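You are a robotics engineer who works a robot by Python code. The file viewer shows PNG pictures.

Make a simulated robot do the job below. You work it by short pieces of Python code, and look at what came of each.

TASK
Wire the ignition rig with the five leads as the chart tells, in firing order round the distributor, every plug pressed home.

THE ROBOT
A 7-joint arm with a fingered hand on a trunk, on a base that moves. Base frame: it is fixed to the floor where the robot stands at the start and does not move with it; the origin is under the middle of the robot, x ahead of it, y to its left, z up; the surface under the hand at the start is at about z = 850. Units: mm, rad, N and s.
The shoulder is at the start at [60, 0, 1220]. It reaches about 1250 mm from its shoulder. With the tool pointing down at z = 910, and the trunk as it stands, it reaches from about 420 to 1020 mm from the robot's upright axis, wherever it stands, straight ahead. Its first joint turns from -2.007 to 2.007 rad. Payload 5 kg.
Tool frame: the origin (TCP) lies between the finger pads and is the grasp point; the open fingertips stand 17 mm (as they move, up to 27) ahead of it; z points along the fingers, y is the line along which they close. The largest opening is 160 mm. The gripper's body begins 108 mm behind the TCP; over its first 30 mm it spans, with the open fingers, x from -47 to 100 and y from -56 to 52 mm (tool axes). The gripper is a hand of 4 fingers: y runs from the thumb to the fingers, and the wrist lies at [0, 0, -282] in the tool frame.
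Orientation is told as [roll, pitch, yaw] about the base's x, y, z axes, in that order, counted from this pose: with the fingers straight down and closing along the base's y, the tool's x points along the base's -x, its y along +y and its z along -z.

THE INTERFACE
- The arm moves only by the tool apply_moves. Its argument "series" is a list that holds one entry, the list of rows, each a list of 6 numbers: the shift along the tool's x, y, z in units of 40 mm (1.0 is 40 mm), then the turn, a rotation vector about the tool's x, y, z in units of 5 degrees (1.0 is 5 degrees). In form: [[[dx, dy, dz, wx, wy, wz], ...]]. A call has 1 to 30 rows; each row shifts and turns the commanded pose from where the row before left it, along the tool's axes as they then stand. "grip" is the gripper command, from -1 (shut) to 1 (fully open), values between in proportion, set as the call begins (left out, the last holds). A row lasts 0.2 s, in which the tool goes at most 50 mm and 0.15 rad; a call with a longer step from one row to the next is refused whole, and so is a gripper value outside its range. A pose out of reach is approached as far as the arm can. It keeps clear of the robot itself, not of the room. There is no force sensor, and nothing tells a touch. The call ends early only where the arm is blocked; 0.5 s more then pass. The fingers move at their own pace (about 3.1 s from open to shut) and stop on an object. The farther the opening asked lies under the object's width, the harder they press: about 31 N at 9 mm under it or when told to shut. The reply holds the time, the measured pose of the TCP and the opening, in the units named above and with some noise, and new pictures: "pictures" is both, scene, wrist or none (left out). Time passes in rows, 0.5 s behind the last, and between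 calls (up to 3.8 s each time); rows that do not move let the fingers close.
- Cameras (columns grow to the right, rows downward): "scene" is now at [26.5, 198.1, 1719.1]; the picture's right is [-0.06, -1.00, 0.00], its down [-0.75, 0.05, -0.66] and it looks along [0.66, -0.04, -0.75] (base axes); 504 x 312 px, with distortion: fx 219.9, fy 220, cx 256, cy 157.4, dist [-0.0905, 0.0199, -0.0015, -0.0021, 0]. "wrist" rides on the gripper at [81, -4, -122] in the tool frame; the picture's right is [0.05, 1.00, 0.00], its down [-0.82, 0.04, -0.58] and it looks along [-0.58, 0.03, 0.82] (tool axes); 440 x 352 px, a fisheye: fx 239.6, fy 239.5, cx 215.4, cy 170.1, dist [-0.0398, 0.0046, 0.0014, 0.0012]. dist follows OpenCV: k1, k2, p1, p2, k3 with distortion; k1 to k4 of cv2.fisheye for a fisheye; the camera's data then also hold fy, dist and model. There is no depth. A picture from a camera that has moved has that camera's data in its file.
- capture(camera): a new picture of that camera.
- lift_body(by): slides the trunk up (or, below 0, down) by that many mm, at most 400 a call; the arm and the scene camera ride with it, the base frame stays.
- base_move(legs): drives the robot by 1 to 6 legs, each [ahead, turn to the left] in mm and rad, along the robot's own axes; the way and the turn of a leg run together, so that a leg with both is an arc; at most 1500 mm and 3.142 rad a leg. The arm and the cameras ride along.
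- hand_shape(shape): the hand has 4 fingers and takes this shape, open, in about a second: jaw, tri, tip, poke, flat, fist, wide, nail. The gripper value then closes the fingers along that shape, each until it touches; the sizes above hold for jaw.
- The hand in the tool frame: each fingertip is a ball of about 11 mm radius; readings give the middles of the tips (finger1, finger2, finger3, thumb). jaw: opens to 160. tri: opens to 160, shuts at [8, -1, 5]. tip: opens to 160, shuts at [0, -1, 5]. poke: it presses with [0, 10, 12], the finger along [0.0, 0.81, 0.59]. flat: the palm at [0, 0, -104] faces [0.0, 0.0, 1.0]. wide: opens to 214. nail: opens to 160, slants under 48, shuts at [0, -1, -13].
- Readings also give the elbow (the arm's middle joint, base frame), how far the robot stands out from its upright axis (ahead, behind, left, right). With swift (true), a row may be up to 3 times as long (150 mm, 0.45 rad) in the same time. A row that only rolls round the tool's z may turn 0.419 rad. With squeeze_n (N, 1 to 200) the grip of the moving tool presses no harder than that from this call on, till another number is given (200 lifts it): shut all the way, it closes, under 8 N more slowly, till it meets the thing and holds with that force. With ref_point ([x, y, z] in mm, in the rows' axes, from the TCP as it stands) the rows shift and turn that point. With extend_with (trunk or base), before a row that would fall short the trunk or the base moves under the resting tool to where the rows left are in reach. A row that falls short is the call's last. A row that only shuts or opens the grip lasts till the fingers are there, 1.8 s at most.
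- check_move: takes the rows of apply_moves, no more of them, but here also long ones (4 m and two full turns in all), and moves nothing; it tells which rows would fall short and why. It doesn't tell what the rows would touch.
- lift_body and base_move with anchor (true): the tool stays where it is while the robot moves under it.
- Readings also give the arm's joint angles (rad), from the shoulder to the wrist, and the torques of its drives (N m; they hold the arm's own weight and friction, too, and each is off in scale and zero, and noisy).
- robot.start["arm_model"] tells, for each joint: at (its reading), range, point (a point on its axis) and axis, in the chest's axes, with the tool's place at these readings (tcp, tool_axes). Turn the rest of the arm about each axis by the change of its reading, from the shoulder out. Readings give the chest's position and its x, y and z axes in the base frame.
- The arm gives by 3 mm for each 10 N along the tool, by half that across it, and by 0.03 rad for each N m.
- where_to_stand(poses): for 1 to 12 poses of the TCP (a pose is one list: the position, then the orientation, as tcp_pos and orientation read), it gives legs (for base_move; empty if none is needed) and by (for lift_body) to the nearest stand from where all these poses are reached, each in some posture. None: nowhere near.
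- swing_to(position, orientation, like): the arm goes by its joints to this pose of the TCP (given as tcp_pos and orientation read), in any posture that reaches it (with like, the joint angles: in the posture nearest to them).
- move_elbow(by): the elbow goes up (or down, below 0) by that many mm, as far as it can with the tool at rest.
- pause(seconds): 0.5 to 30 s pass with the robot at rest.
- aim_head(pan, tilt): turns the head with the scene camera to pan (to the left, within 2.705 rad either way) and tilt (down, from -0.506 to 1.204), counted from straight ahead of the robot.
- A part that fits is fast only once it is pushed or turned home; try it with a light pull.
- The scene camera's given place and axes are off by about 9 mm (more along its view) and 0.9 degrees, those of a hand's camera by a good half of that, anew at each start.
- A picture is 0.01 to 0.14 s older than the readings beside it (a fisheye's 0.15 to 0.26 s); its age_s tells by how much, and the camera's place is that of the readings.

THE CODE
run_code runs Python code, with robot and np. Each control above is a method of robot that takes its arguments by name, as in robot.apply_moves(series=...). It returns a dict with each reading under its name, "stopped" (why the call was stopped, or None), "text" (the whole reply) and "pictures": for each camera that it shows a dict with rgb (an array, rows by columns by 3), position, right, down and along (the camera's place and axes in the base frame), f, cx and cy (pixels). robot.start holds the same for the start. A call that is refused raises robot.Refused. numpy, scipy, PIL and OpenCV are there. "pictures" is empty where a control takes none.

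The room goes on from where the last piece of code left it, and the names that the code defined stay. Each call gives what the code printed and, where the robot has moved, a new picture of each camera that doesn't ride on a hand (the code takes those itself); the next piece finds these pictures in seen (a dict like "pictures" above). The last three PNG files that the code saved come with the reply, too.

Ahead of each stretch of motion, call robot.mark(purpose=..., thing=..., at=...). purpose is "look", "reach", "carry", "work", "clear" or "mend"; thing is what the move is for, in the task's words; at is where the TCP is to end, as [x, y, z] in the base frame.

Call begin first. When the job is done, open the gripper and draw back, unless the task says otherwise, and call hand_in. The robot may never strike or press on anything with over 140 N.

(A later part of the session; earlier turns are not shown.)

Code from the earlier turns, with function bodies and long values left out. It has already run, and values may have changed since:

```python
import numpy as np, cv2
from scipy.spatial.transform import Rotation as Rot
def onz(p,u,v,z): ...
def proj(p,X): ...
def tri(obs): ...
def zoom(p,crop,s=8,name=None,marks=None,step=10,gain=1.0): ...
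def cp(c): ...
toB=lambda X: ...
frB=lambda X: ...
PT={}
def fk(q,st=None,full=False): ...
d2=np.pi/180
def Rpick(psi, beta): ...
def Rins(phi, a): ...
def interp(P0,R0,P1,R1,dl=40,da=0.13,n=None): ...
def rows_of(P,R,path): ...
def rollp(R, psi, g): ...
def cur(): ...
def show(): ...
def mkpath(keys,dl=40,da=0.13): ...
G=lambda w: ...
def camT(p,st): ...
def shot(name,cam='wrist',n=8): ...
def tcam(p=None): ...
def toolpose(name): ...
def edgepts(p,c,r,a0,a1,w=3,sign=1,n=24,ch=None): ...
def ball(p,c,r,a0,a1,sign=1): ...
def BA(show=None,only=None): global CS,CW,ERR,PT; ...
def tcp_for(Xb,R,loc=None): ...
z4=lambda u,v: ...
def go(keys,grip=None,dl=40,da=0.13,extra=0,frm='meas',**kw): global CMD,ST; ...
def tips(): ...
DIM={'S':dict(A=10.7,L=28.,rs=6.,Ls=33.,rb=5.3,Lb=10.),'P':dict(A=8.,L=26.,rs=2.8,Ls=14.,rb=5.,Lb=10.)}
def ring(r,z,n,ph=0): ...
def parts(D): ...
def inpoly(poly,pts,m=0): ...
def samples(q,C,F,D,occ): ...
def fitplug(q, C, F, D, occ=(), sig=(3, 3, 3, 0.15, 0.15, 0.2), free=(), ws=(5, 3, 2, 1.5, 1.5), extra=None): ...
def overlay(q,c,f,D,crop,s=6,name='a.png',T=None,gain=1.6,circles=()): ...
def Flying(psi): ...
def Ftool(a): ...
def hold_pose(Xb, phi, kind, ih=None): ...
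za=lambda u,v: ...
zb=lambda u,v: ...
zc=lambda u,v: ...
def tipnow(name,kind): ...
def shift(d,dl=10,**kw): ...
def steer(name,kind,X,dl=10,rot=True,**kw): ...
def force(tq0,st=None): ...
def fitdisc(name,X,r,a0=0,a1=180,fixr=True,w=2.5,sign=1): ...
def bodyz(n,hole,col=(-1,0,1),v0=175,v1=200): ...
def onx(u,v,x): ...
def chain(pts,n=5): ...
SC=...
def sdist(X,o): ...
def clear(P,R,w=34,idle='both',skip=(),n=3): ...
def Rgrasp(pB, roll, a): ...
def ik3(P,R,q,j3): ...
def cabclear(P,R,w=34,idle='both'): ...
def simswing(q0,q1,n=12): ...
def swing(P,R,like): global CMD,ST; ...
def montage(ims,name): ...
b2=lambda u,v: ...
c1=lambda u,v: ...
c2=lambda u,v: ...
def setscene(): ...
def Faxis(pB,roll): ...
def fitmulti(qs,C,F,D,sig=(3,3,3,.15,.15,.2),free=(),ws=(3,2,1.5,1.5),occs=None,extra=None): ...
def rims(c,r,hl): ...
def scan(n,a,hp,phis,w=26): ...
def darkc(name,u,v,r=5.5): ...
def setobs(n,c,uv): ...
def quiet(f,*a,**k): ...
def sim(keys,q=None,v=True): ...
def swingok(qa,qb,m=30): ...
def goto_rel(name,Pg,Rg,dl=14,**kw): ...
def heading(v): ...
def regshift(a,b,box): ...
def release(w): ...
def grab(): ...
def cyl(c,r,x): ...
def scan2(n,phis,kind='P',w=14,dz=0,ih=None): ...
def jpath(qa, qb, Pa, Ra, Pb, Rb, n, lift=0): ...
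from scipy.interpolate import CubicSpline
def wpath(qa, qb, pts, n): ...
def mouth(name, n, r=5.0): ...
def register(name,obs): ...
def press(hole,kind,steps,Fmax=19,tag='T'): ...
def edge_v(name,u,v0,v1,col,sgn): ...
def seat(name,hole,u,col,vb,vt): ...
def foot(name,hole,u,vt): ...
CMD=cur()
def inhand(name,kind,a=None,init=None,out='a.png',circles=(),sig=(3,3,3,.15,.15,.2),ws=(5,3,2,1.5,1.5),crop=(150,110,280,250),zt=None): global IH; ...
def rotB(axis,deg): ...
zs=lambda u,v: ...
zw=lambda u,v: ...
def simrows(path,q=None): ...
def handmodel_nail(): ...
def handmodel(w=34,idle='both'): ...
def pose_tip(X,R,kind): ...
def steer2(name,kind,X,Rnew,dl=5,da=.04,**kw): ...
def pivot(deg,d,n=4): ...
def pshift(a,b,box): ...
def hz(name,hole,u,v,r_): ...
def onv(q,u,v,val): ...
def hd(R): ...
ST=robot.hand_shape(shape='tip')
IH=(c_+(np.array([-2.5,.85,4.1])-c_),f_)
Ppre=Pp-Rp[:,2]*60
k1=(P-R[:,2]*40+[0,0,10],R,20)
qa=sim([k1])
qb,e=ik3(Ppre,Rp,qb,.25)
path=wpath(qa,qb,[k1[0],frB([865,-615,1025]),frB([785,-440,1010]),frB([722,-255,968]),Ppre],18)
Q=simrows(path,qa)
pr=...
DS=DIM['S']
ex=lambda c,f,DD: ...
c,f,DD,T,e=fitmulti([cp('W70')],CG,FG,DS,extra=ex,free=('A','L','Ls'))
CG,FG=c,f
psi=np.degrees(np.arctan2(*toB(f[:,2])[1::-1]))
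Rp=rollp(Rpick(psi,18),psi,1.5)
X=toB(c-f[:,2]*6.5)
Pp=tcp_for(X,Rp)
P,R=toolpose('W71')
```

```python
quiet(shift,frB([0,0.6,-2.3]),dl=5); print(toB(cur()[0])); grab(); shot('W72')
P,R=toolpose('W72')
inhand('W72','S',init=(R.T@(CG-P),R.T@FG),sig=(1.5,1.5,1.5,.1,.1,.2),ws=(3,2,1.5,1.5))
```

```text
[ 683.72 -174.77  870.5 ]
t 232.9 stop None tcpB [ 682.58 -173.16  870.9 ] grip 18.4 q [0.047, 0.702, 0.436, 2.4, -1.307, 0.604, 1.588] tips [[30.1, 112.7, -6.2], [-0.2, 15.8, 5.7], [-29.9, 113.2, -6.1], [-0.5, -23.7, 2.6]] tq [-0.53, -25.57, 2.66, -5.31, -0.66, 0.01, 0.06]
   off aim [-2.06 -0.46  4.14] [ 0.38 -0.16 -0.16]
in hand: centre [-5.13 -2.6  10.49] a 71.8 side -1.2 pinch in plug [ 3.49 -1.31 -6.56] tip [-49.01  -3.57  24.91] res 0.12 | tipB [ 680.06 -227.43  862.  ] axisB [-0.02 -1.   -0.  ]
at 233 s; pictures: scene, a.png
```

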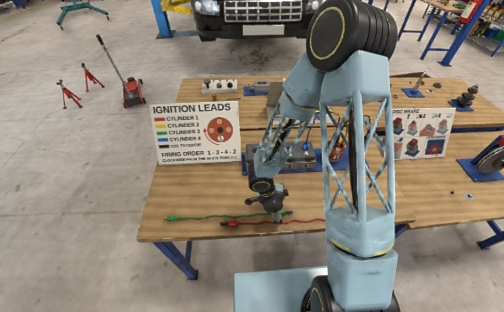

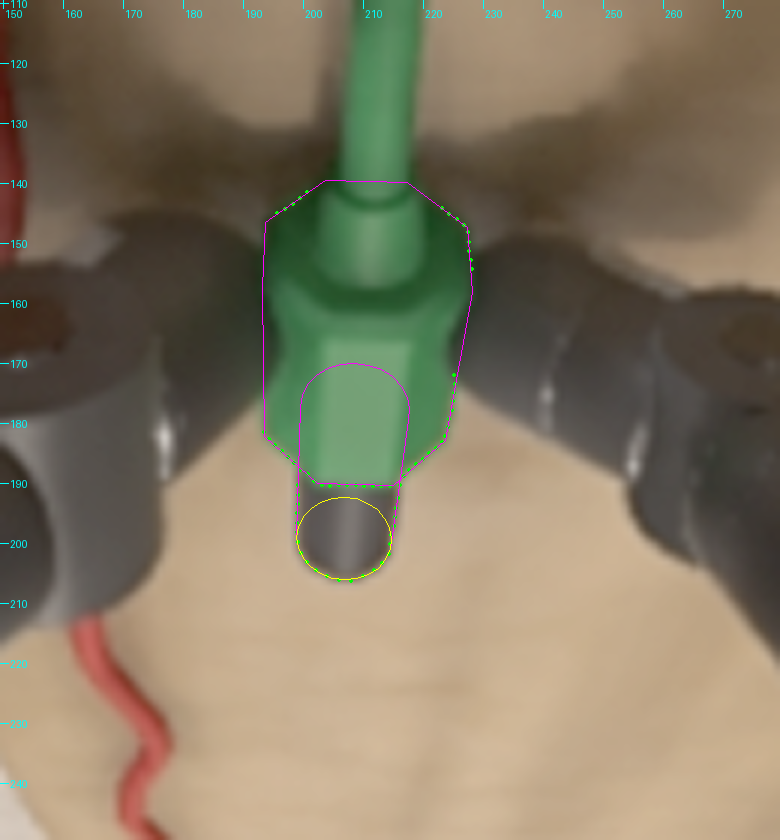

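```python
robot.mark(purpose='carry',thing='green lead spark plug to cylinder 3',at=list(PT['h3']+[0,0,60]))
P,R=CMD; go([(P+[0,0,14],R,7),(P+frB([3,4,42]),R,14)],frm='cmd'); shot('W73')
inhand('W73','S',init=IH,sig=(1.5,1.5,1.5,.1,.1,.2),ws=(4,3,2,1.5,1.5))
```

```text
t 234.4 stop None tcpB [ 688.42 -169.21  908.3 ] grip 18.0 q [0.094, 0.616, 0.503, 2.405, -1.189, 0.641, 1.475] tips [[30.1, 94.0, 4.5], [-0.2, 15.8, 5.7], [-29.2, 95.2, 5.3], [0.7, -23.0, 4.1]] tq [-0.57, -25.94, 3.13, -4.79, -0.31, 1.07, -0.15]
   off aim [ 0.78 -0.51 -0.46] [-0.06 -0.1   0.06]
in hand: centre [-4.98 -2.52 10.58] a 72.1 side -0.9 pinch in plug [ 3.63 -1.28 -6.41] tip [-48.92  -3.27  24.8 ] res 0.1 | tipB [ 684.9  -223.45  900.65] axisB [-0.02 -1.    0.  ]
at 235 s; pictures: scene, a.png
```

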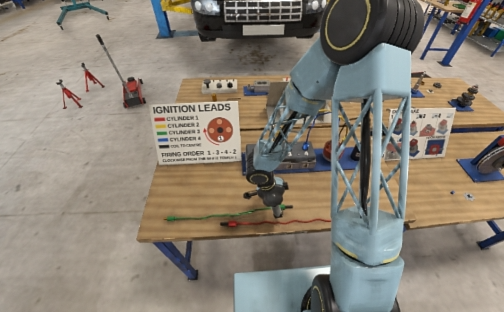

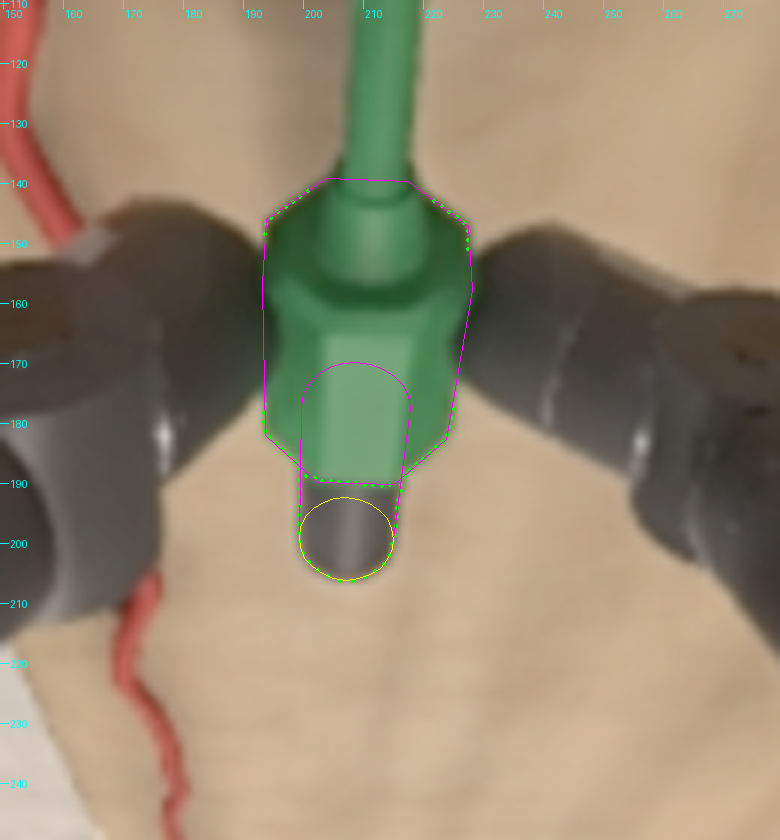

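```python
P3,R3=hold_pose(toB(PT['h3'])+[0,0,7],-16,'S'); fwd=frB([np.cos(-16*d2),np.sin(-16*d2),0])
P2=P3-fwd*75+[0,0,14]
qa=np.array(ST['joint angles']); qb,e=ik3(P2,R3,[0,.8,.2,2.3,.5,-1.2,1.4],.2); print(qb,e,toB(P3))
path=wpath(qa,qb,[CMD[0],frB([745,-178,960]),frB([820,-205,1010]),P2],18)
path2=[(P3-fwd*25+[0,0,8],R3,25),(P3,R3,14)]
allp=path+[(p_,r_) for p_,r_ in interp(P2,R3,path2[0][0],R3,25)]+[(P3,R3)]
Q=simrows(allp,qa); tipl=IH[0]+IH[1][:,2]*46.3
pr=CMD
for k,qq in zip(allp,Q):
    print(toB(k[0]).round(),hd(k[1]),round(np.linalg.norm(Rot.from_matrix(pr[1].T@k[1]).as_rotvec()),3),qq.round(2),clear(k[0],k[1],18,'shut',n=1),cabclear(k[0],k[1],18,'shut'),toB(k[0]+k[1]@tipl).round(), toB(k[1]@IH[1][:,2]).round(1)); pr=k
```

```text
[-0.01  0.72  0.2   2.52  0.47 -1.4   1.48] 2.3786220448656212e-08 [ 961.63 -253.31 1006.17]
[ 698. -170.  918.] (-84, 12) 0.184 [ 0.18  0.58  0.52  2.4  -1.12  0.55  1.49  0.  ] [(49.3, 'thtip', 'table')] (172.1, 'f1', 'yellow') [ 687. -222.  903.] [-0.2 -1.  -0.1]
[ 708. -171.  927.] (-70, 7) 0.185 [ 0.26  0.54  0.54  2.41 -1.06  0.45  1.52  0.  ] [(58.0, 'thtip', 'table')] (156.4, 'f1', 'yellow') [ 691. -219.  907.] [-0.3 -0.9 -0.2]
[ 718. -173.  936.] (-12, 5) 0.18 [ 0.33  0.51  0.54  2.43 -1.01  0.34  1.56  0.  ] [(67.0, 'thtip', 'table')] (144.8, 'f1', 'yellow') [ 696. -216.  910.] [-0.4 -0.9 -0.3]
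[ 728. -174.  945.] (25, 9) 0.174 [ 0.38  0.48  0.53  2.45 -0.97  0.22  1.62  0.  ] [(76.1, 'thtip', 'table')] (137.6, 'f1', 'yellow') [ 702. -211.  914.] [-0.5 -0.8 -0.4]
[ 738. -176.  954.] (33, 14) 0.167 [ 0.39  0.45  0.48  2.47 -0.96  0.1   1.7   0.  ] [(76.0, 'f1', 'block')] (134.5, 'f1', 'yellow') [ 710. -207.  918.] [-0.6 -0.6 -0.5]
[ 749. -179.  963.] (32, 19) 0.159 [ 0.32  0.41  0.35  2.5  -0.94 -0.05  1.79  0.  ] [(75.4, 'f1', 'block')] (135.0, 'f1', 'yellow') [ 719. -203.  923.] [-0.6 -0.5 -0.6]
[ 759. -182.  972.] (30, 25) 0.151 [ 0.2   0.39  0.19  2.52 -0.85 -0.2   1.81  0.  ] [(76.7, 'f1', 'block')] (137.2, 'f1', 'yellow') [ 730. -199.  929.] [-0.6 -0.4 -0.7]
[ 770. -185.  980.] (26, 30) 0.142 [ 0.13  0.38  0.09  2.55 -0.72 -0.33  1.78  0.  ] [(79.3, 'f1', 'block')] (136.7, 'f1', 'blue') [ 741. -197.  935.] [-0.6 -0.3 -0.7]
[ 780. -189.  988.] (22, 34) 0.133 [ 0.08  0.38  0.03  2.57 -0.59 -0.44  1.75  0.03] [(82.4, 'f1', 'block')] (130.3, 'f1', 'blue') [ 754. -196.  940.] [-0.6 -0.2 -0.8]
[ 791. -194.  996.] (18, 39) 0.124 [ 0.05  0.39 -0.    2.57 -0.46 -0.54  1.73  0.09] [(85.6, 'f1', 'block')] (124.9, 'f1', 'blue') [ 768. -195.  946.] [-0.5 -0.1 -0.8]
[ 803. -198. 1002.] (14, 43) 0.115 [ 0.01  0.4  -0.03  2.57 -0.34 -0.64  1.71  0.13] [(88.6, 'f1', 'block')] (120.0, 'f1', 'blue') [ 783. -196.  951.] [-0.5 -0.  -0.9]
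[ 814. -203. 1008.] (10, 47) 0.108 [-0.02  0.43 -0.04  2.57 -0.22 -0.74  1.69  0.16] [(91.1, 'f1', 'block')] (115.1, 'f1', 'blue') [ 798. -198.  955.] [-0.4  0.  -0.9]
[ 826. -207. 1012.] (5, 51) 0.102 [-0.06  0.46 -0.05  2.57 -0.1  -0.84  1.68  0.17] [(93.1, 'f1', 'block')] (110.1, 'f1', 'blue') [ 814. -202.  959.] [-0.4  0.1 -0.9]
[ 838. -212. 1015.] (1, 55) 0.098 [-0.1   0.49 -0.05  2.57  0.01 -0.94  1.67  0.16] [(88.0, 'thtip', 'block')] (105.1, 'f1', 'blue') [ 830. -206.  961.] [-0.3  0.1 -1. ]
[ 851. -217. 1017.] (-3, 59) 0.097 [-0.13  0.54 -0.05  2.57  0.13 -1.03  1.66  0.13] [(80.0, 'thtip', 'block')] (99.3, 'thtip', 'yellow') [ 847. -211.  963.] [-0.2  0.1 -1. ]
[ 864. -222. 1019.] (-8, 63) 0.099 [-0.17  0.59 -0.05  2.57  0.25 -1.13  1.65  0.07] [(72.9, 'thtip', 'block')] (86.1, 'thtip', 'yellow') [ 864. -218.  964.] [-0.2  0.1 -1. ]
[ 877. -228. 1019.] (-12, 67) 0.103 [-0.21  0.65 -0.05  2.57  0.36 -1.23  1.64  0.  ] [(67.1, 'thtip', 'block')] (73.5, 'thtip', 'yellow') [ 881. -225.  965.] [-0.1  0.  -1. ]
[ 890. -233. 1020.] (-16, 72) 0.11 [-0.25  0.71 -0.05  2.52  0.48 -1.33  1.63  0.  ] [(63.3, 'thtip', 'block')] (61.6, 'thtip', 'yellow') [ 898. -233.  966.] [-0.  0. -1.]
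[ 906. -237. 1018.] (-16, 72) 0.0 [-0.24  0.72 -0.06  2.49  0.46 -1.3   1.62  0.  ] [(51.0, 'f3', 'block')] (49.7, 'thtip', 'yellow') [ 914. -237.  964.] [ 0.  0. -1.]
[ 922. -242. 1016.] (-16, 72) 0.0 [-0.23  0.72 -0.06  2.46  0.44 -1.27  1.61  0.  ] [(39.8, 'f3', 'block')] (40.1, 'thtip', 'yellow') [ 930. -242.  962.] [ 0.  0. -1.]
[ 938. -246. 1014.] (-16, 72) 0.0 [-0.22  0.73 -0.07  2.42  0.43 -1.25  1.6   0.  ] [(32.0, 'f3', 'block')] (29.8, 'th', 'yellow') [ 946. -246.  960.] [ 0.  0. -1.]
[ 962. -253. 1006.] (-16, 72) 0.0 [-0.2   0.76 -0.08  2.37  0.41 -1.22  1.6   0.  ] [(20.2, 'f3', 'p4')] (15.5, 'f1', 'blue') [ 970. -253.  952.] [ 0.  0. -1.]
at 235 s; pictures: none, as the robot has not moved
```

```python
def wpath2(qa,qb,pts,ts,n,warp=lambda t:t):
    sp=CubicSpline(ts,np.array(pts),bc_type='natural'); q=qa.copy(); out=[]
    for t in warp(np.arange(1,n+1)/n):
        q[[2,4,5,6]]=(qa+(qb-qa)*t)[[2,4,5,6]]
        for _ in range(12):
            p_,Rr,pp,axs=fk(q,full=True); J=np.cross(axs,p_-pp).T[:,[0,1,3]]; q[[0,1,3]]+=np.linalg.solve(J,sp(t)-p_)
        out.append((sp(t),fk(q)[1],50))
    return out
def review(allp,qa,w=18,idle='shut',tipl=None,start=None):
    Q=simrows(allp,qa); pr=start or CMD
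    for k,qq in zip(allp,Q):
        print(toB(k[0]).round(),hd(k[1]),round(np.linalg.norm(k[0]-pr[0])),round(np.linalg.norm(Rot.from_matrix(pr[1].T@k[1]).as_rotvec()),3),qq.round(2),clear(k[0],k[1],w,idle,n=1)[0],cabclear(k[0],k[1],w,idle),'' if tipl is None else toB(k[0]+k[1]@tipl).round()); pr=k
    return Q[-1,:7]
P2=P3-fwd*38+[0,0,11]
qb,e=ik3(P2,R3,qb,.3)
path=wpath2(qa,qb,[CMD[0],frB([775,-182,958]),frB([860,-215,1003]),P2],[0,.3,.65,1],19,lambda t:.72*t+.28*t*t)
path[-1]=(P2,R3,50)
allp=path+[(P3-fwd*12+[0,0,5],R3,50),(P3,R3,50)]
review(allp,qa,tipl=tipl);
```

```text
[ 699. -170.  915.] (-84, 14) 13 0.131 [ 0.16  0.59  0.52  2.4  -1.14  0.57  1.48  0.  ] (46.8, 'thtip', 'table') (173.2, 'f1', 'yellow') [ 691. -223.  902.]
[ 711. -171.  922.] (-78, 10) 14 0.138 [ 0.22  0.57  0.53  2.39 -1.09  0.5   1.49  0.  ] (53.0, 'thtip', 'table') (155.9, 'f1', 'yellow') [ 698. -222.  905.]
[ 724. -173.  929.] (-56, 6) 14 0.139 [ 0.29  0.55  0.54  2.39 -1.04  0.43  1.51  0.  ] (59.6, 'thtip', 'table') (140.3, 'f1', 'yellow') [ 706. -220.  907.]
[ 736. -174.  936.] (-7, 5) 15 0.14 [ 0.35  0.53  0.55  2.39 -1.    0.34  1.53  0.  ] (66.7, 'thtip', 'table') (127.0, 'f1', 'yellow') [ 715. -218.  910.]
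[ 749. -177.  943.] (22, 9) 15 0.14 [ 0.39  0.51  0.55  2.4  -0.97  0.26  1.57  0.  ] (57.1, 'f1', 'block') (116.4, 'f1', 'yellow') [ 725. -215.  913.]
[ 763. -179.  951.] (31, 13) 15 0.14 [ 0.42  0.49  0.53  2.41 -0.95  0.16  1.62  0.  ] (49.8, 'f1', 'block') (109.1, 'f1', 'yellow') [ 736. -212.  916.]
[ 776. -182.  959.] (32, 18) 16 0.139 [ 0.41  0.47  0.47  2.42 -0.94  0.04  1.69  0.  ] (45.5, 'f1', 'block') (105.6, 'f1', 'yellow') [ 748. -210.  920.]
[ 789. -186.  966.] (31, 23) 16 0.137 [ 0.35  0.45  0.36  2.44 -0.91 -0.09  1.74  0.  ] (44.4, 'f1', 'block') (105.3, 'f1', 'yellow') [ 761. -208.  924.]
[ 803. -191.  974.] (29, 28) 16 0.135 [ 0.28  0.44  0.24  2.46 -0.82 -0.22  1.75  0.  ] (45.9, 'f1', 'block') (105.0, 'f1', 'blue') [ 775. -206.  929.]
[ 816. -196.  981.] (26, 33) 16 0.131 [ 0.22  0.43  0.16  2.47 -0.71 -0.34  1.73  0.  ] (49.2, 'f1', 'block') (93.1, 'f1', 'blue') [ 790. -206.  934.]
[ 829. -201.  988.] (22, 37) 16 0.127 [ 0.18  0.44  0.11  2.49 -0.59 -0.45  1.71  0.  ] (53.6, 'f1', 'block') (83.1, 'f1', 'blue') [ 805. -207.  939.]
[ 842. -207.  995.] (18, 42) 16 0.122 [ 0.15  0.45  0.07  2.51 -0.47 -0.55  1.69  0.  ] (58.5, 'f1', 'block') (74.6, 'f1', 'blue') [ 821. -208.  944.]
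[ 854. -212. 1001.] (13, 46) 15 0.117 [ 0.11  0.47  0.04  2.52 -0.35 -0.65  1.67  0.  ] (54.9, 'f3', 'block') (67.3, 'f1', 'blue') [ 838. -211.  948.]
[ 867. -218. 1006.] (9, 50) 14 0.112 [ 0.08  0.49  0.02  2.53 -0.22 -0.76  1.65  0.  ] (50.9, 'f3', 'block') (61.8, 'f1', 'blue') [ 854. -214.  952.]
[ 879. -223. 1009.] (4, 54) 14 0.108 [ 0.03  0.52  0.01  2.53 -0.1  -0.86  1.63  0.  ] (47.2, 'f3', 'block') (57.4, 'f1', 'blue') [ 870. -218.  955.]
[ 890. -228. 1012.] (-1, 58) 13 0.107 [-0.01  0.56  0.01  2.53  0.03 -0.97  1.61  0.  ] (43.8, 'f3', 'block') (54.3, 'f1', 'blue') [ 886. -223.  958.]
[ 902. -233. 1014.] (-6, 62) 13 0.109 [-0.06  0.61  0.    2.51  0.16 -1.07  1.6   0.  ] (41.0, 'f3', 'block') (51.9, 'f1', 'blue') [ 902. -228.  959.]
[ 913. -238. 1016.] (-11, 67) 13 0.115 [-0.11  0.66  0.    2.49  0.3  -1.18  1.58  0.  ] (39.4, 'f3', 'block') (45.0, 'thtip', 'yellow') [ 918. -235.  961.]
[ 925. -243. 1017.] (-16, 72) 13 0.124 [-0.16  0.72  0.01  2.45  0.44 -1.29  1.56  0.  ] (39.1, 'f3', 'block') (37.9, 'th', 'yellow') [ 934. -243.  963.]
[ 950. -250. 1011.] (-16, 72) 27 0.0 [-0.14  0.74 -0.01  2.39  0.42 -1.25  1.55  0.  ] (28.0, 'f3', 'block') (23.7, 'th', 'yellow') [ 959. -250.  957.]
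[ 962. -253. 1006.] (-16, 72) 13 0.0 [-0.13  0.76 -0.01  2.37  0.41 -1.24  1.55  0.  ] (20.2, 'f3', 'p4') (15.5, 'f1', 'blue') [ 970. -253.  952.]
at 235 s; pictures: none, as the robot has not moved
```

```python
go(path,frm='cmd',da=.149); shot('W74'); shot('S74','scene')
inhand('W74','S',init=IH,sig=(1.5,1.5,1.5,.1,.1,.2),ws=(4,3,2,1.5,1.5),circles=[(PT['h3'],15)])
zoom(cp('W74'),(0,0,440,352),2.5,'b.png',gain=1.3,marks=proj(cp('W74'),np.array([PT['h3'],PT['h2']+[0,0,42],PT['h4']+[0,0,42]])))
```

```text
t 238.9 stop None tcpB [ 926.52 -243.71 1017.7 ] grip 17.6 q [-0.119, 0.721, 0.045, 2.45, 0.443, -1.295, 1.538] tips [[30.5, 94.6, 5.2], [-0.2, 15.8, 5.7], [-30.1, 93.0, 5.0], [-0.5, -21.7, 3.6]] tq [-0.31, -28.21, 1.09, -4.09, -0.1, -1.96, -0.12]
   off aim [ 1.41 -0.88  0.53] [-0.2  -0.08  0.02]
in hand: centre [-3.74 -2.3   9.  ] a 73.6 side -0.3 pinch in plug [ 2.65 -1.16 -4.66] tip [-48.07  -2.54  22.01] res 0.19 | tipB [ 932.3  -243.52  966.27] axisB [-0.03 -0.   -1.  ]
at 239 s; pictures: scene, a.png, b.png
```

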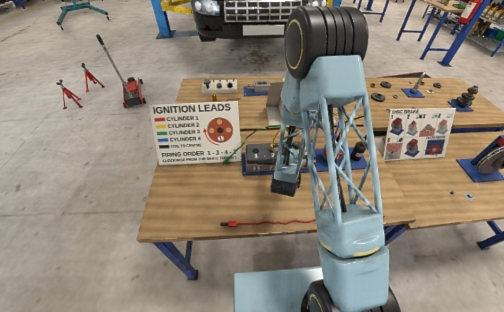

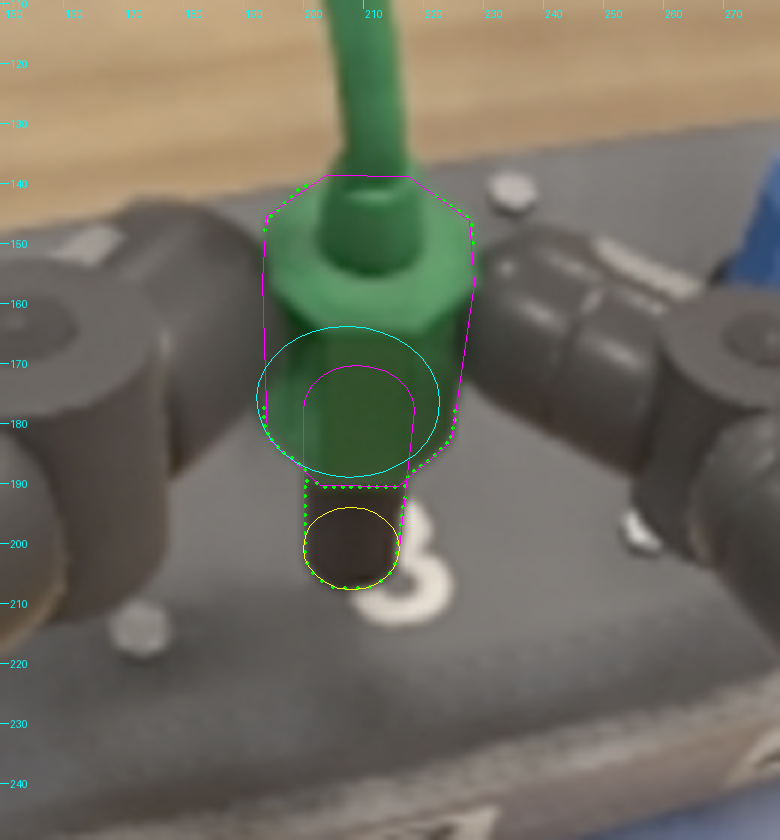

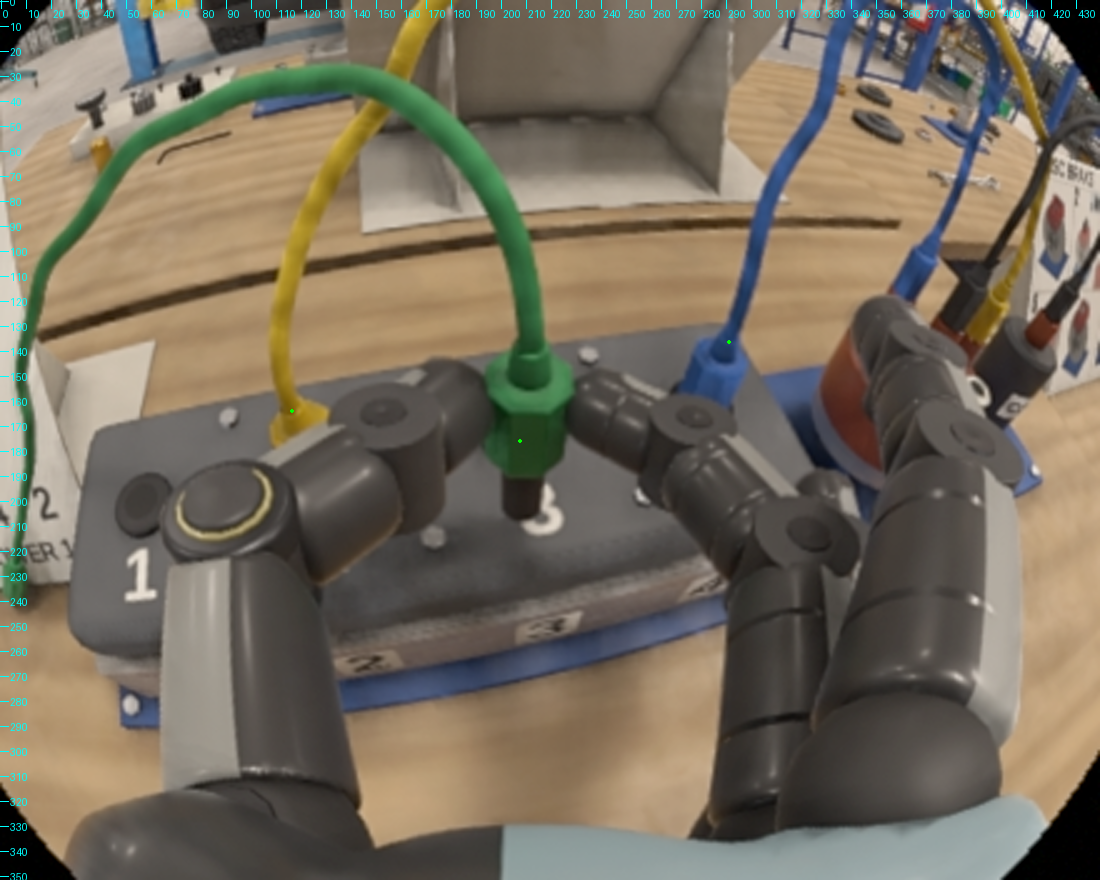

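```python
zoom(cp('S74'),(200,105,310,195),11,'a.png',gain=1.2); zoom(cp('W74'),(0,180,60,260),11,'b.png',gain=1.5)
print({k:v for k,v in SC.items() if k.startswith('chart')})
X,r_=tri([(cp('W74'),4,231),(cp('S74'),226.5,159.5)]); print(toB(X),r_)
```

```text
{'chart0': ('box', (988.0, 1200, -25, 402, 850, 880)), 'chart1': ('box', (1003.0, 1200, -25, 402, 880, 910)), 'chart2': ('box', (1018.0, 1200, -25, 402, 910, 940)), 'chart3': ('box', (1033.0, 1200, -25, 402, 940, 980)), 'chart4': ('box', (1053.0, 1200, -25, 402, 980, 1030)), 'chart5': ('box', (1078.0, 1200, -25, 402, 1030, 1080)), 'chart6': ('box', (1103.0, 1200, -25, 402, 1080, 1125))}
[978.85  50.91 880.18] [0.6, 0.6]
at 239 s; pictures: a.png, b.png
```

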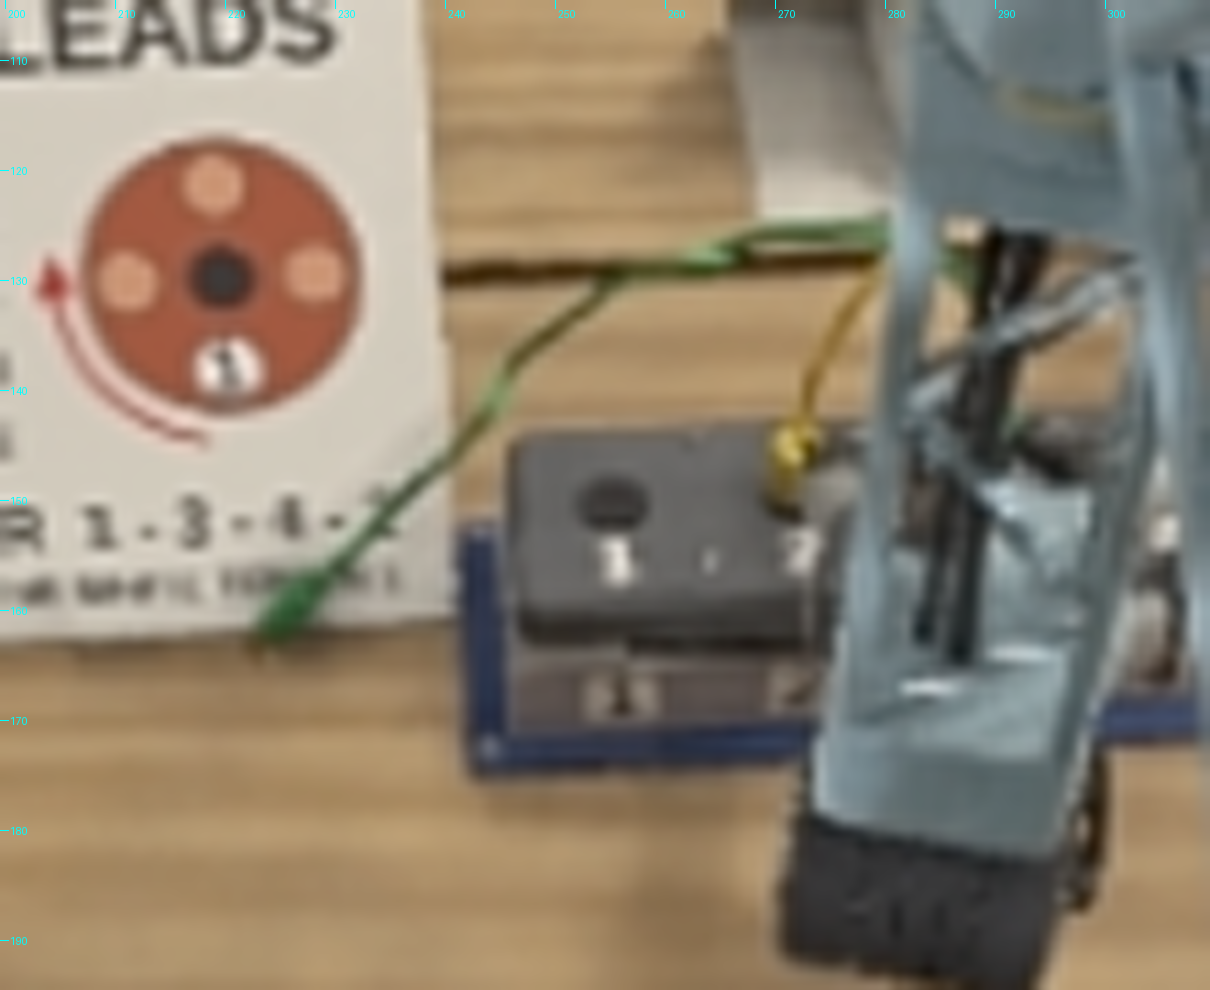

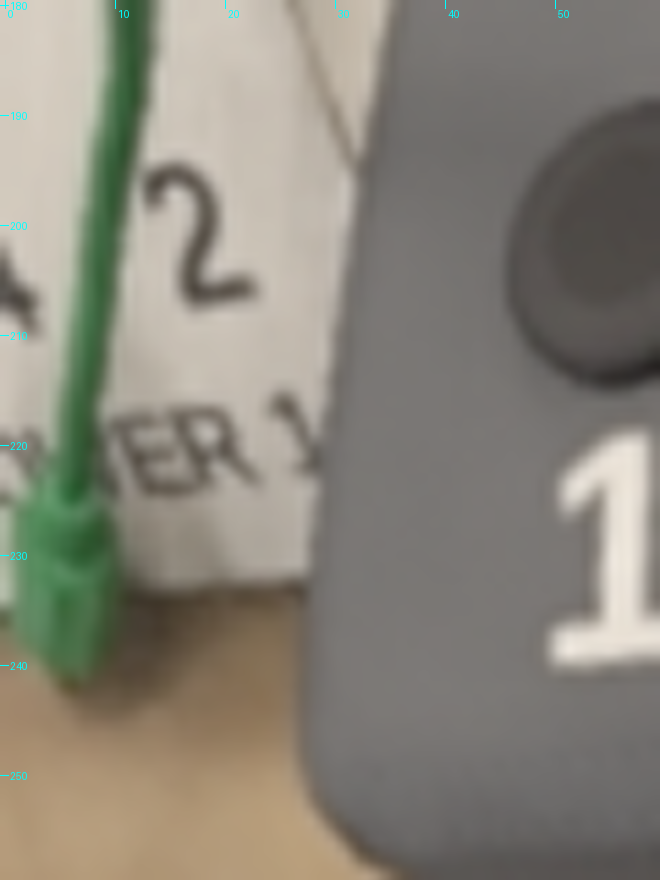

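```python
P,R=CMD
Rt=R@Rot.from_rotvec([0,-22*d2,0]).as_matrix(); print(hd(Rt))
if hd(Rt)[1]>72: Rt=R@Rot.from_rotvec([0,22*d2,0]).as_matrix(); print(hd(Rt))
Pt=P+frB([-8,2,6]); review(interp(P,R,Pt,Rt,40,.13),np.array(ST['joint angles']),tipl=tipl)
robot.mark(purpose='mend',thing='green lead: swing its free end clear of the chart',at=list(Pt))
go([(Pt,Rt)],frm='cmd',extra=2); shot('W75'); shot('S75','scene')
zoom(cp('S75'),(190,105,320,215),9,'a.png',gain=1.2); zoom(cp('W75'),(0,0,440,352),2.2,'b.png',gain=1.3)
```

```text
(-17, 50)
[ 922. -242. 1019.] (-16, 65) 3 0.128 [-0.1   0.63  0.06  2.45  0.46 -1.09  1.49  0.  ] (44.6, 'f3', 'block') (39.1, 'th', 'yellow') [ 925. -240.  964.]
[ 920. -241. 1021.] (-17, 57) 3 0.128 [-0.08  0.56  0.06  2.43  0.49 -0.88  1.43  0.  ] (48.6, 'thtip', 'p2') (39.5, 'th', 'yellow') [ 915. -238.  966.]
[ 917. -241. 1023.] (-17, 50) 3 0.128 [-0.08  0.49  0.05  2.4   0.55 -0.66  1.35  0.  ] (50.6, 'thtip', 'p2') (40.0, 'th', 'yellow') [ 906. -235.  970.]
t 241.0 stop None tcpB [ 917.38 -241.36 1023.3 ] grip 18.0 q [-0.079, 0.494, 0.049, 2.396, 0.55, -0.665, 1.351] tips [[29.6, 90.6, 6.0], [-0.2, 15.8, 5.7], [-30.0, 91.4, 5.8], [-0.1, -22.7, 2.9]] tq [0.23, -26.32, -0.58, -7.76, -0.24, -1.37, -0.2]
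   off aim [ 0.28 -0.52  0.13] [-0.16  0.26 -0.08]
at 241 s; pictures: scene, a.png, b.png
```

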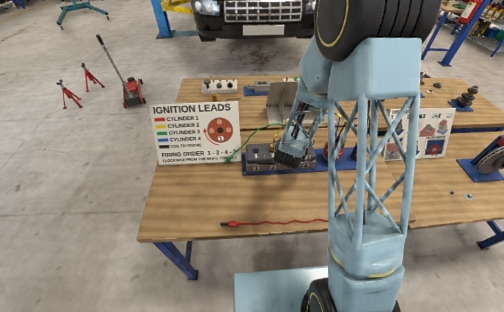

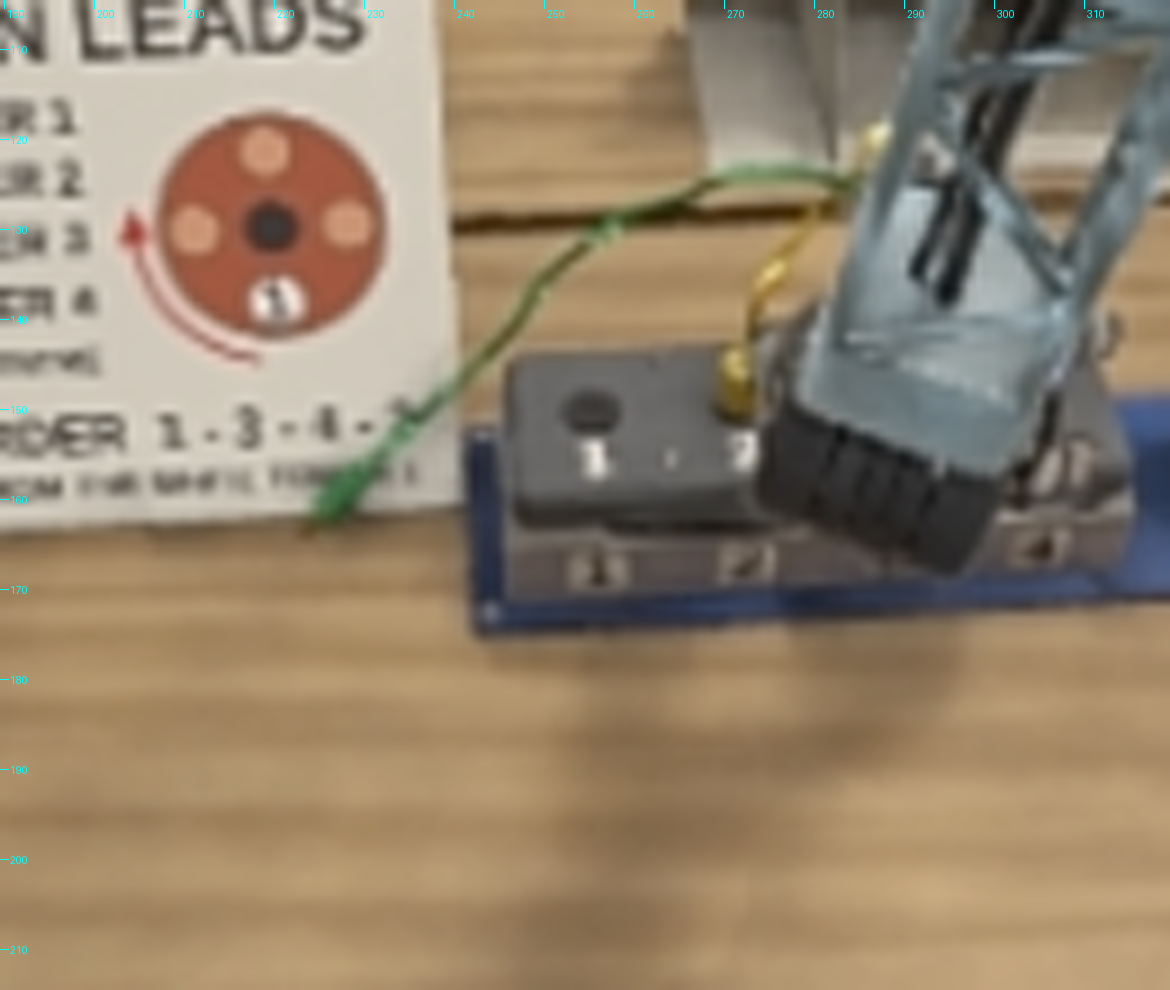

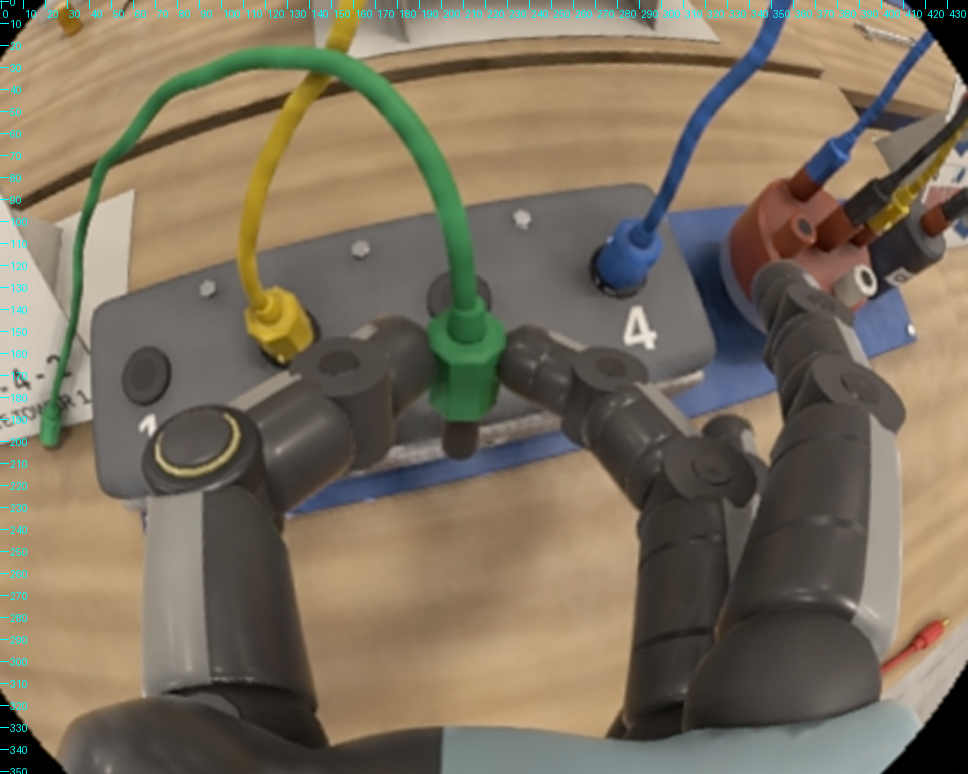

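```python
P,R=CMD; Pt=P+frB([-15,0,45]); review(interp(P,R,Pt,R,40,.13),np.array(ST['joint angles']),tipl=tipl)
robot.mark(purpose='mend',thing='green lead: swing its free end clear of the chart',at=list(Pt))
go([(Pt,R,16)],frm='cmd',extra=2); shot('W76'); shot('S76','scene')
zoom(cp('S76'),(190,105,320,215),9,'a.png',gain=1.2); zoom(cp('W76'),(0,0,440,352),2.2,'b.png',gain=1.3)
```

```text
[ 910. -241. 1046.] (-17, 50) 24 0.0 [-0.09  0.43  0.04  2.41  0.58 -0.62  1.32  0.  ] (68.8, 'thtip', 'p2') (43.4, 'thtip', 'yellow') [ 898. -235.  992.]
[ 902. -241. 1068.] (-17, 50) 24 0.0 [-0.1   0.37  0.03  2.43  0.62 -0.58  1.28  0.  ] (89.3, 'thtip', 'p2') (46.0, 'thtip', 'yellow') [ 891. -235. 1015.]
t 242.1 stop None tcpB [ 902.59 -240.84 1067.3 ] grip 17.6 q [-0.096, 0.377, 0.031, 2.429, 0.613, -0.588, 1.285] tips [[29.6, 93.6, 4.2], [-0.2, 15.8, 5.7], [-30.1, 93.5, 4.6], [0.4, -22.7, 3.8]] tq [0.04, -23.47, -0.06, -9.89, -0.33, -1.51, -0.18]
   off aim [ 0.49 -0.01 -0.87] [-0.16  0.14 -0.09]
at 242 s; pictures: scene, a.png, b.png
```

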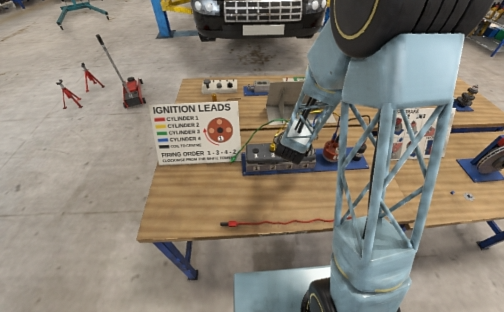

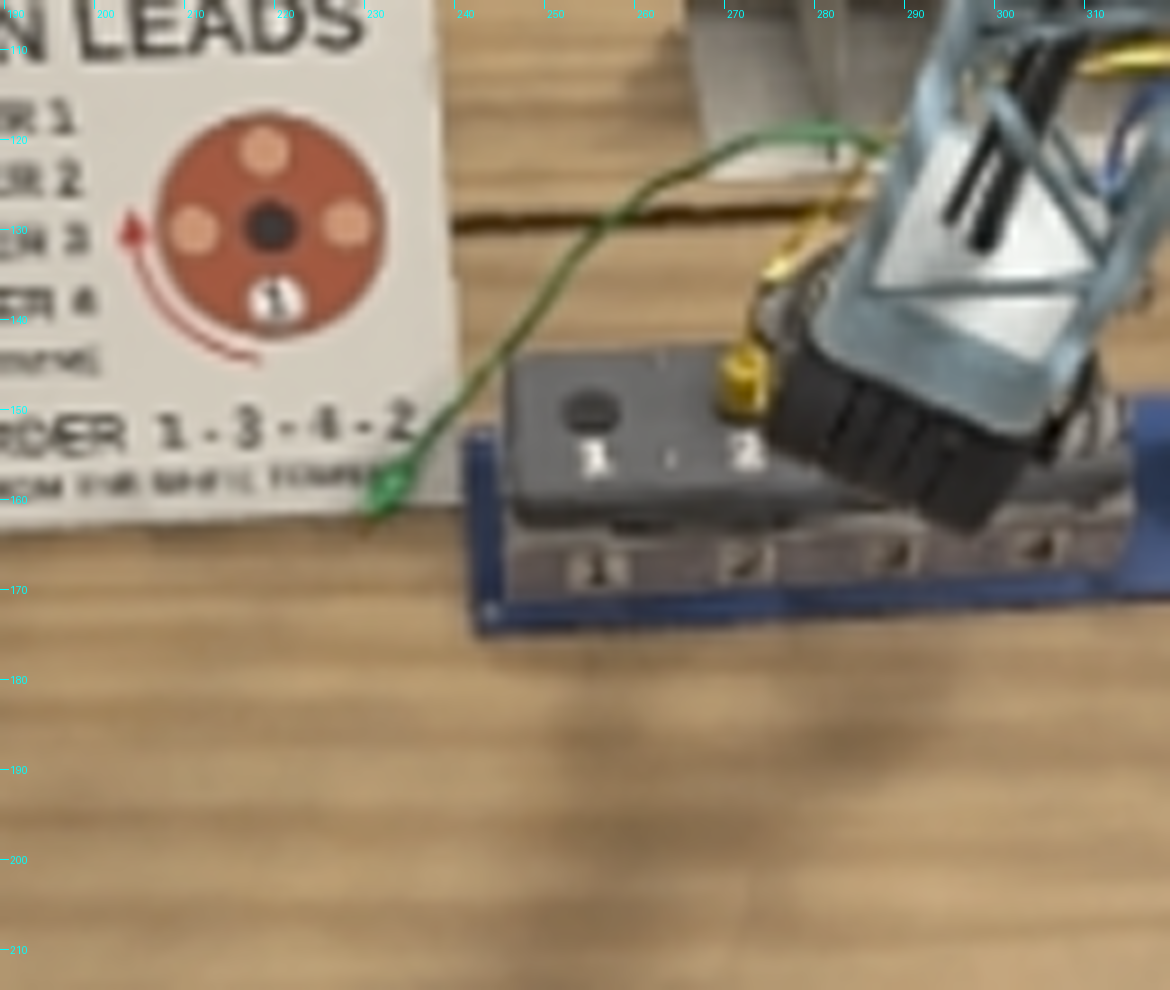

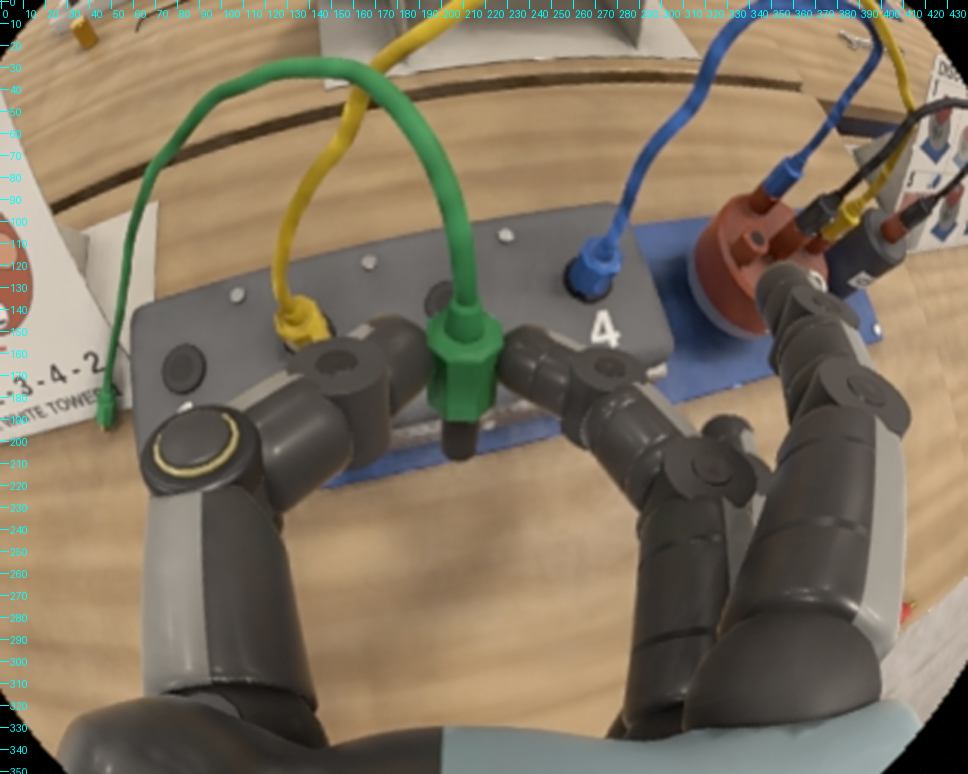

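```python
zoom(cp('W76'),(20,150,80,210),14,'a.png',gain=1.3)
X,r_=tri([(cp('W76'),48,186),(cp('S76'),232.6,158.4)]); print('centre',toB(X),r_)
X,r_=tri([(cp('W76'),48.3,195),(cp('S76'),229.8,163)]); print('tip',toB(X),r_)
X,r_=tri([(cp('W75'),22.5,193.5),(cp('S75'),226.6,159.8)]); print('centre75',toB(X),r_)
X,r_=tri([(cp('W75'),23,203),(cp('S75'),223.3,163.6)]); print('tip75',toB(X),r_)
for uv in [(240,160.6),(215,162.2),(190,163.4)]: print(toB(onz(cp('S76'),*uv,851)))
for uv in [(2,199),(30,194),(58,189)]: print(toB(onz(cp('W76'),*uv,851)))
```

```text
centre [984.09  19.26 876.13] [2.3, 2.3]
tip [974.61  35.6  853.56] [1.5, 1.5]
centre75 [986.3  51.4 866.7] [1.1, 1.1]
tip75 [976.78  69.37 848.13] [2.0, 2.0]
[991.01 -15.7  851.  ]
[988.66 112.54 851.  ]
[988.9  240.52 851.  ]
[990.42 176.69 851.  ]
[984.84  84.67 851.  ]
[980.58  11.61 851.  ]
at 242 s; pictures: a.png
```

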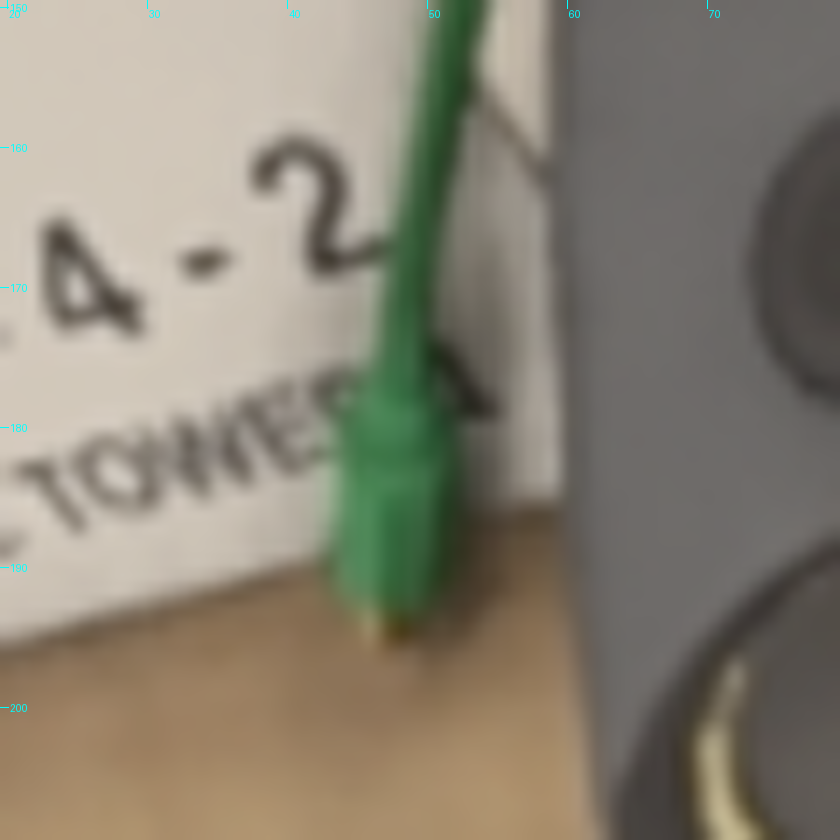

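```python
P,R=CMD; Rz=lambda a:Rot.from_rotvec([0,0,a*d2]).as_matrix()
Pt=frB([885,-240,1070]); Rt=Rz(36)@R
review(interp(P,R,Pt,Rt,40,.13),np.array(ST['joint angles']),tipl=tipl)
robot.mark(purpose='mend',thing='green lead: swing its free end clear of the chart',at=list(Pt))
go([(Pt,Rt,16)],frm='cmd',extra=1); shot('W77'); shot('S77','scene')
zoom(cp('S77'),(190,105,320,215),9,'a.png',gain=1.2); zoom(cp('W77'),(0,0,440,352),2.2,'b.png',gain=1.3)
```

```text
[ 899. -241. 1069.] (-10, 50) 3 0.126 [ 0.    0.36  0.07  2.46  0.37 -0.57  1.37  0.  ] (92.2, 'thtip', 'p2') (51.8, 'thtip', 'yellow') [ 887. -236. 1015.]
[ 895. -240. 1069.] (-2, 50) 3 0.126 [ 0.11  0.35  0.12  2.47  0.11 -0.56  1.45  0.  ] (90.0, 'f3', 'p4') (54.0, 'f1', 'blue') [ 883. -238. 1015.]
[ 892. -240. 1069.] (5, 50) 3 0.126 [ 0.23  0.35  0.18  2.48 -0.14 -0.55  1.53  0.  ] (83.2, 'f3', 'p4') (46.7, 'f1', 'blue') [ 879. -239. 1016.]
[ 888. -240. 1070.] (12, 50) 3 0.126 [ 0.36  0.36  0.24  2.47 -0.4  -0.54  1.61  0.  ] (76.5, 'f3', 'p4') (41.0, 'f1', 'blue') [ 876. -241. 1016.]
[ 885. -240. 1070.] (19, 50) 3 0.126 [ 0.47  0.37  0.3   2.45 -0.66 -0.54  1.7   0.  ] (70.4, 'f3', 'p4') (37.7, 'f1', 'blue') [ 873. -242. 1016.]
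t 243.8 stop None tcpB [ 884.6  -239.87 1070.5 ] grip 17.3 q [0.485, 0.375, 0.316, 2.447, -0.663, -0.527, 1.7] tips [[30.6, 94.3, 4.8], [-0.2, 15.8, 5.7], [-30.5, 93.4, 4.6], [-0.8, -22.0, 3.0]] tq [-0.46, -22.42, 2.67, -9.15, 0.03, -1.48, -0.3]
   off aim [-0.4   0.13  0.5 ] [ 0.09 -0.21  0.03]
at 244 s; pictures: scene, a.png, b.png
```

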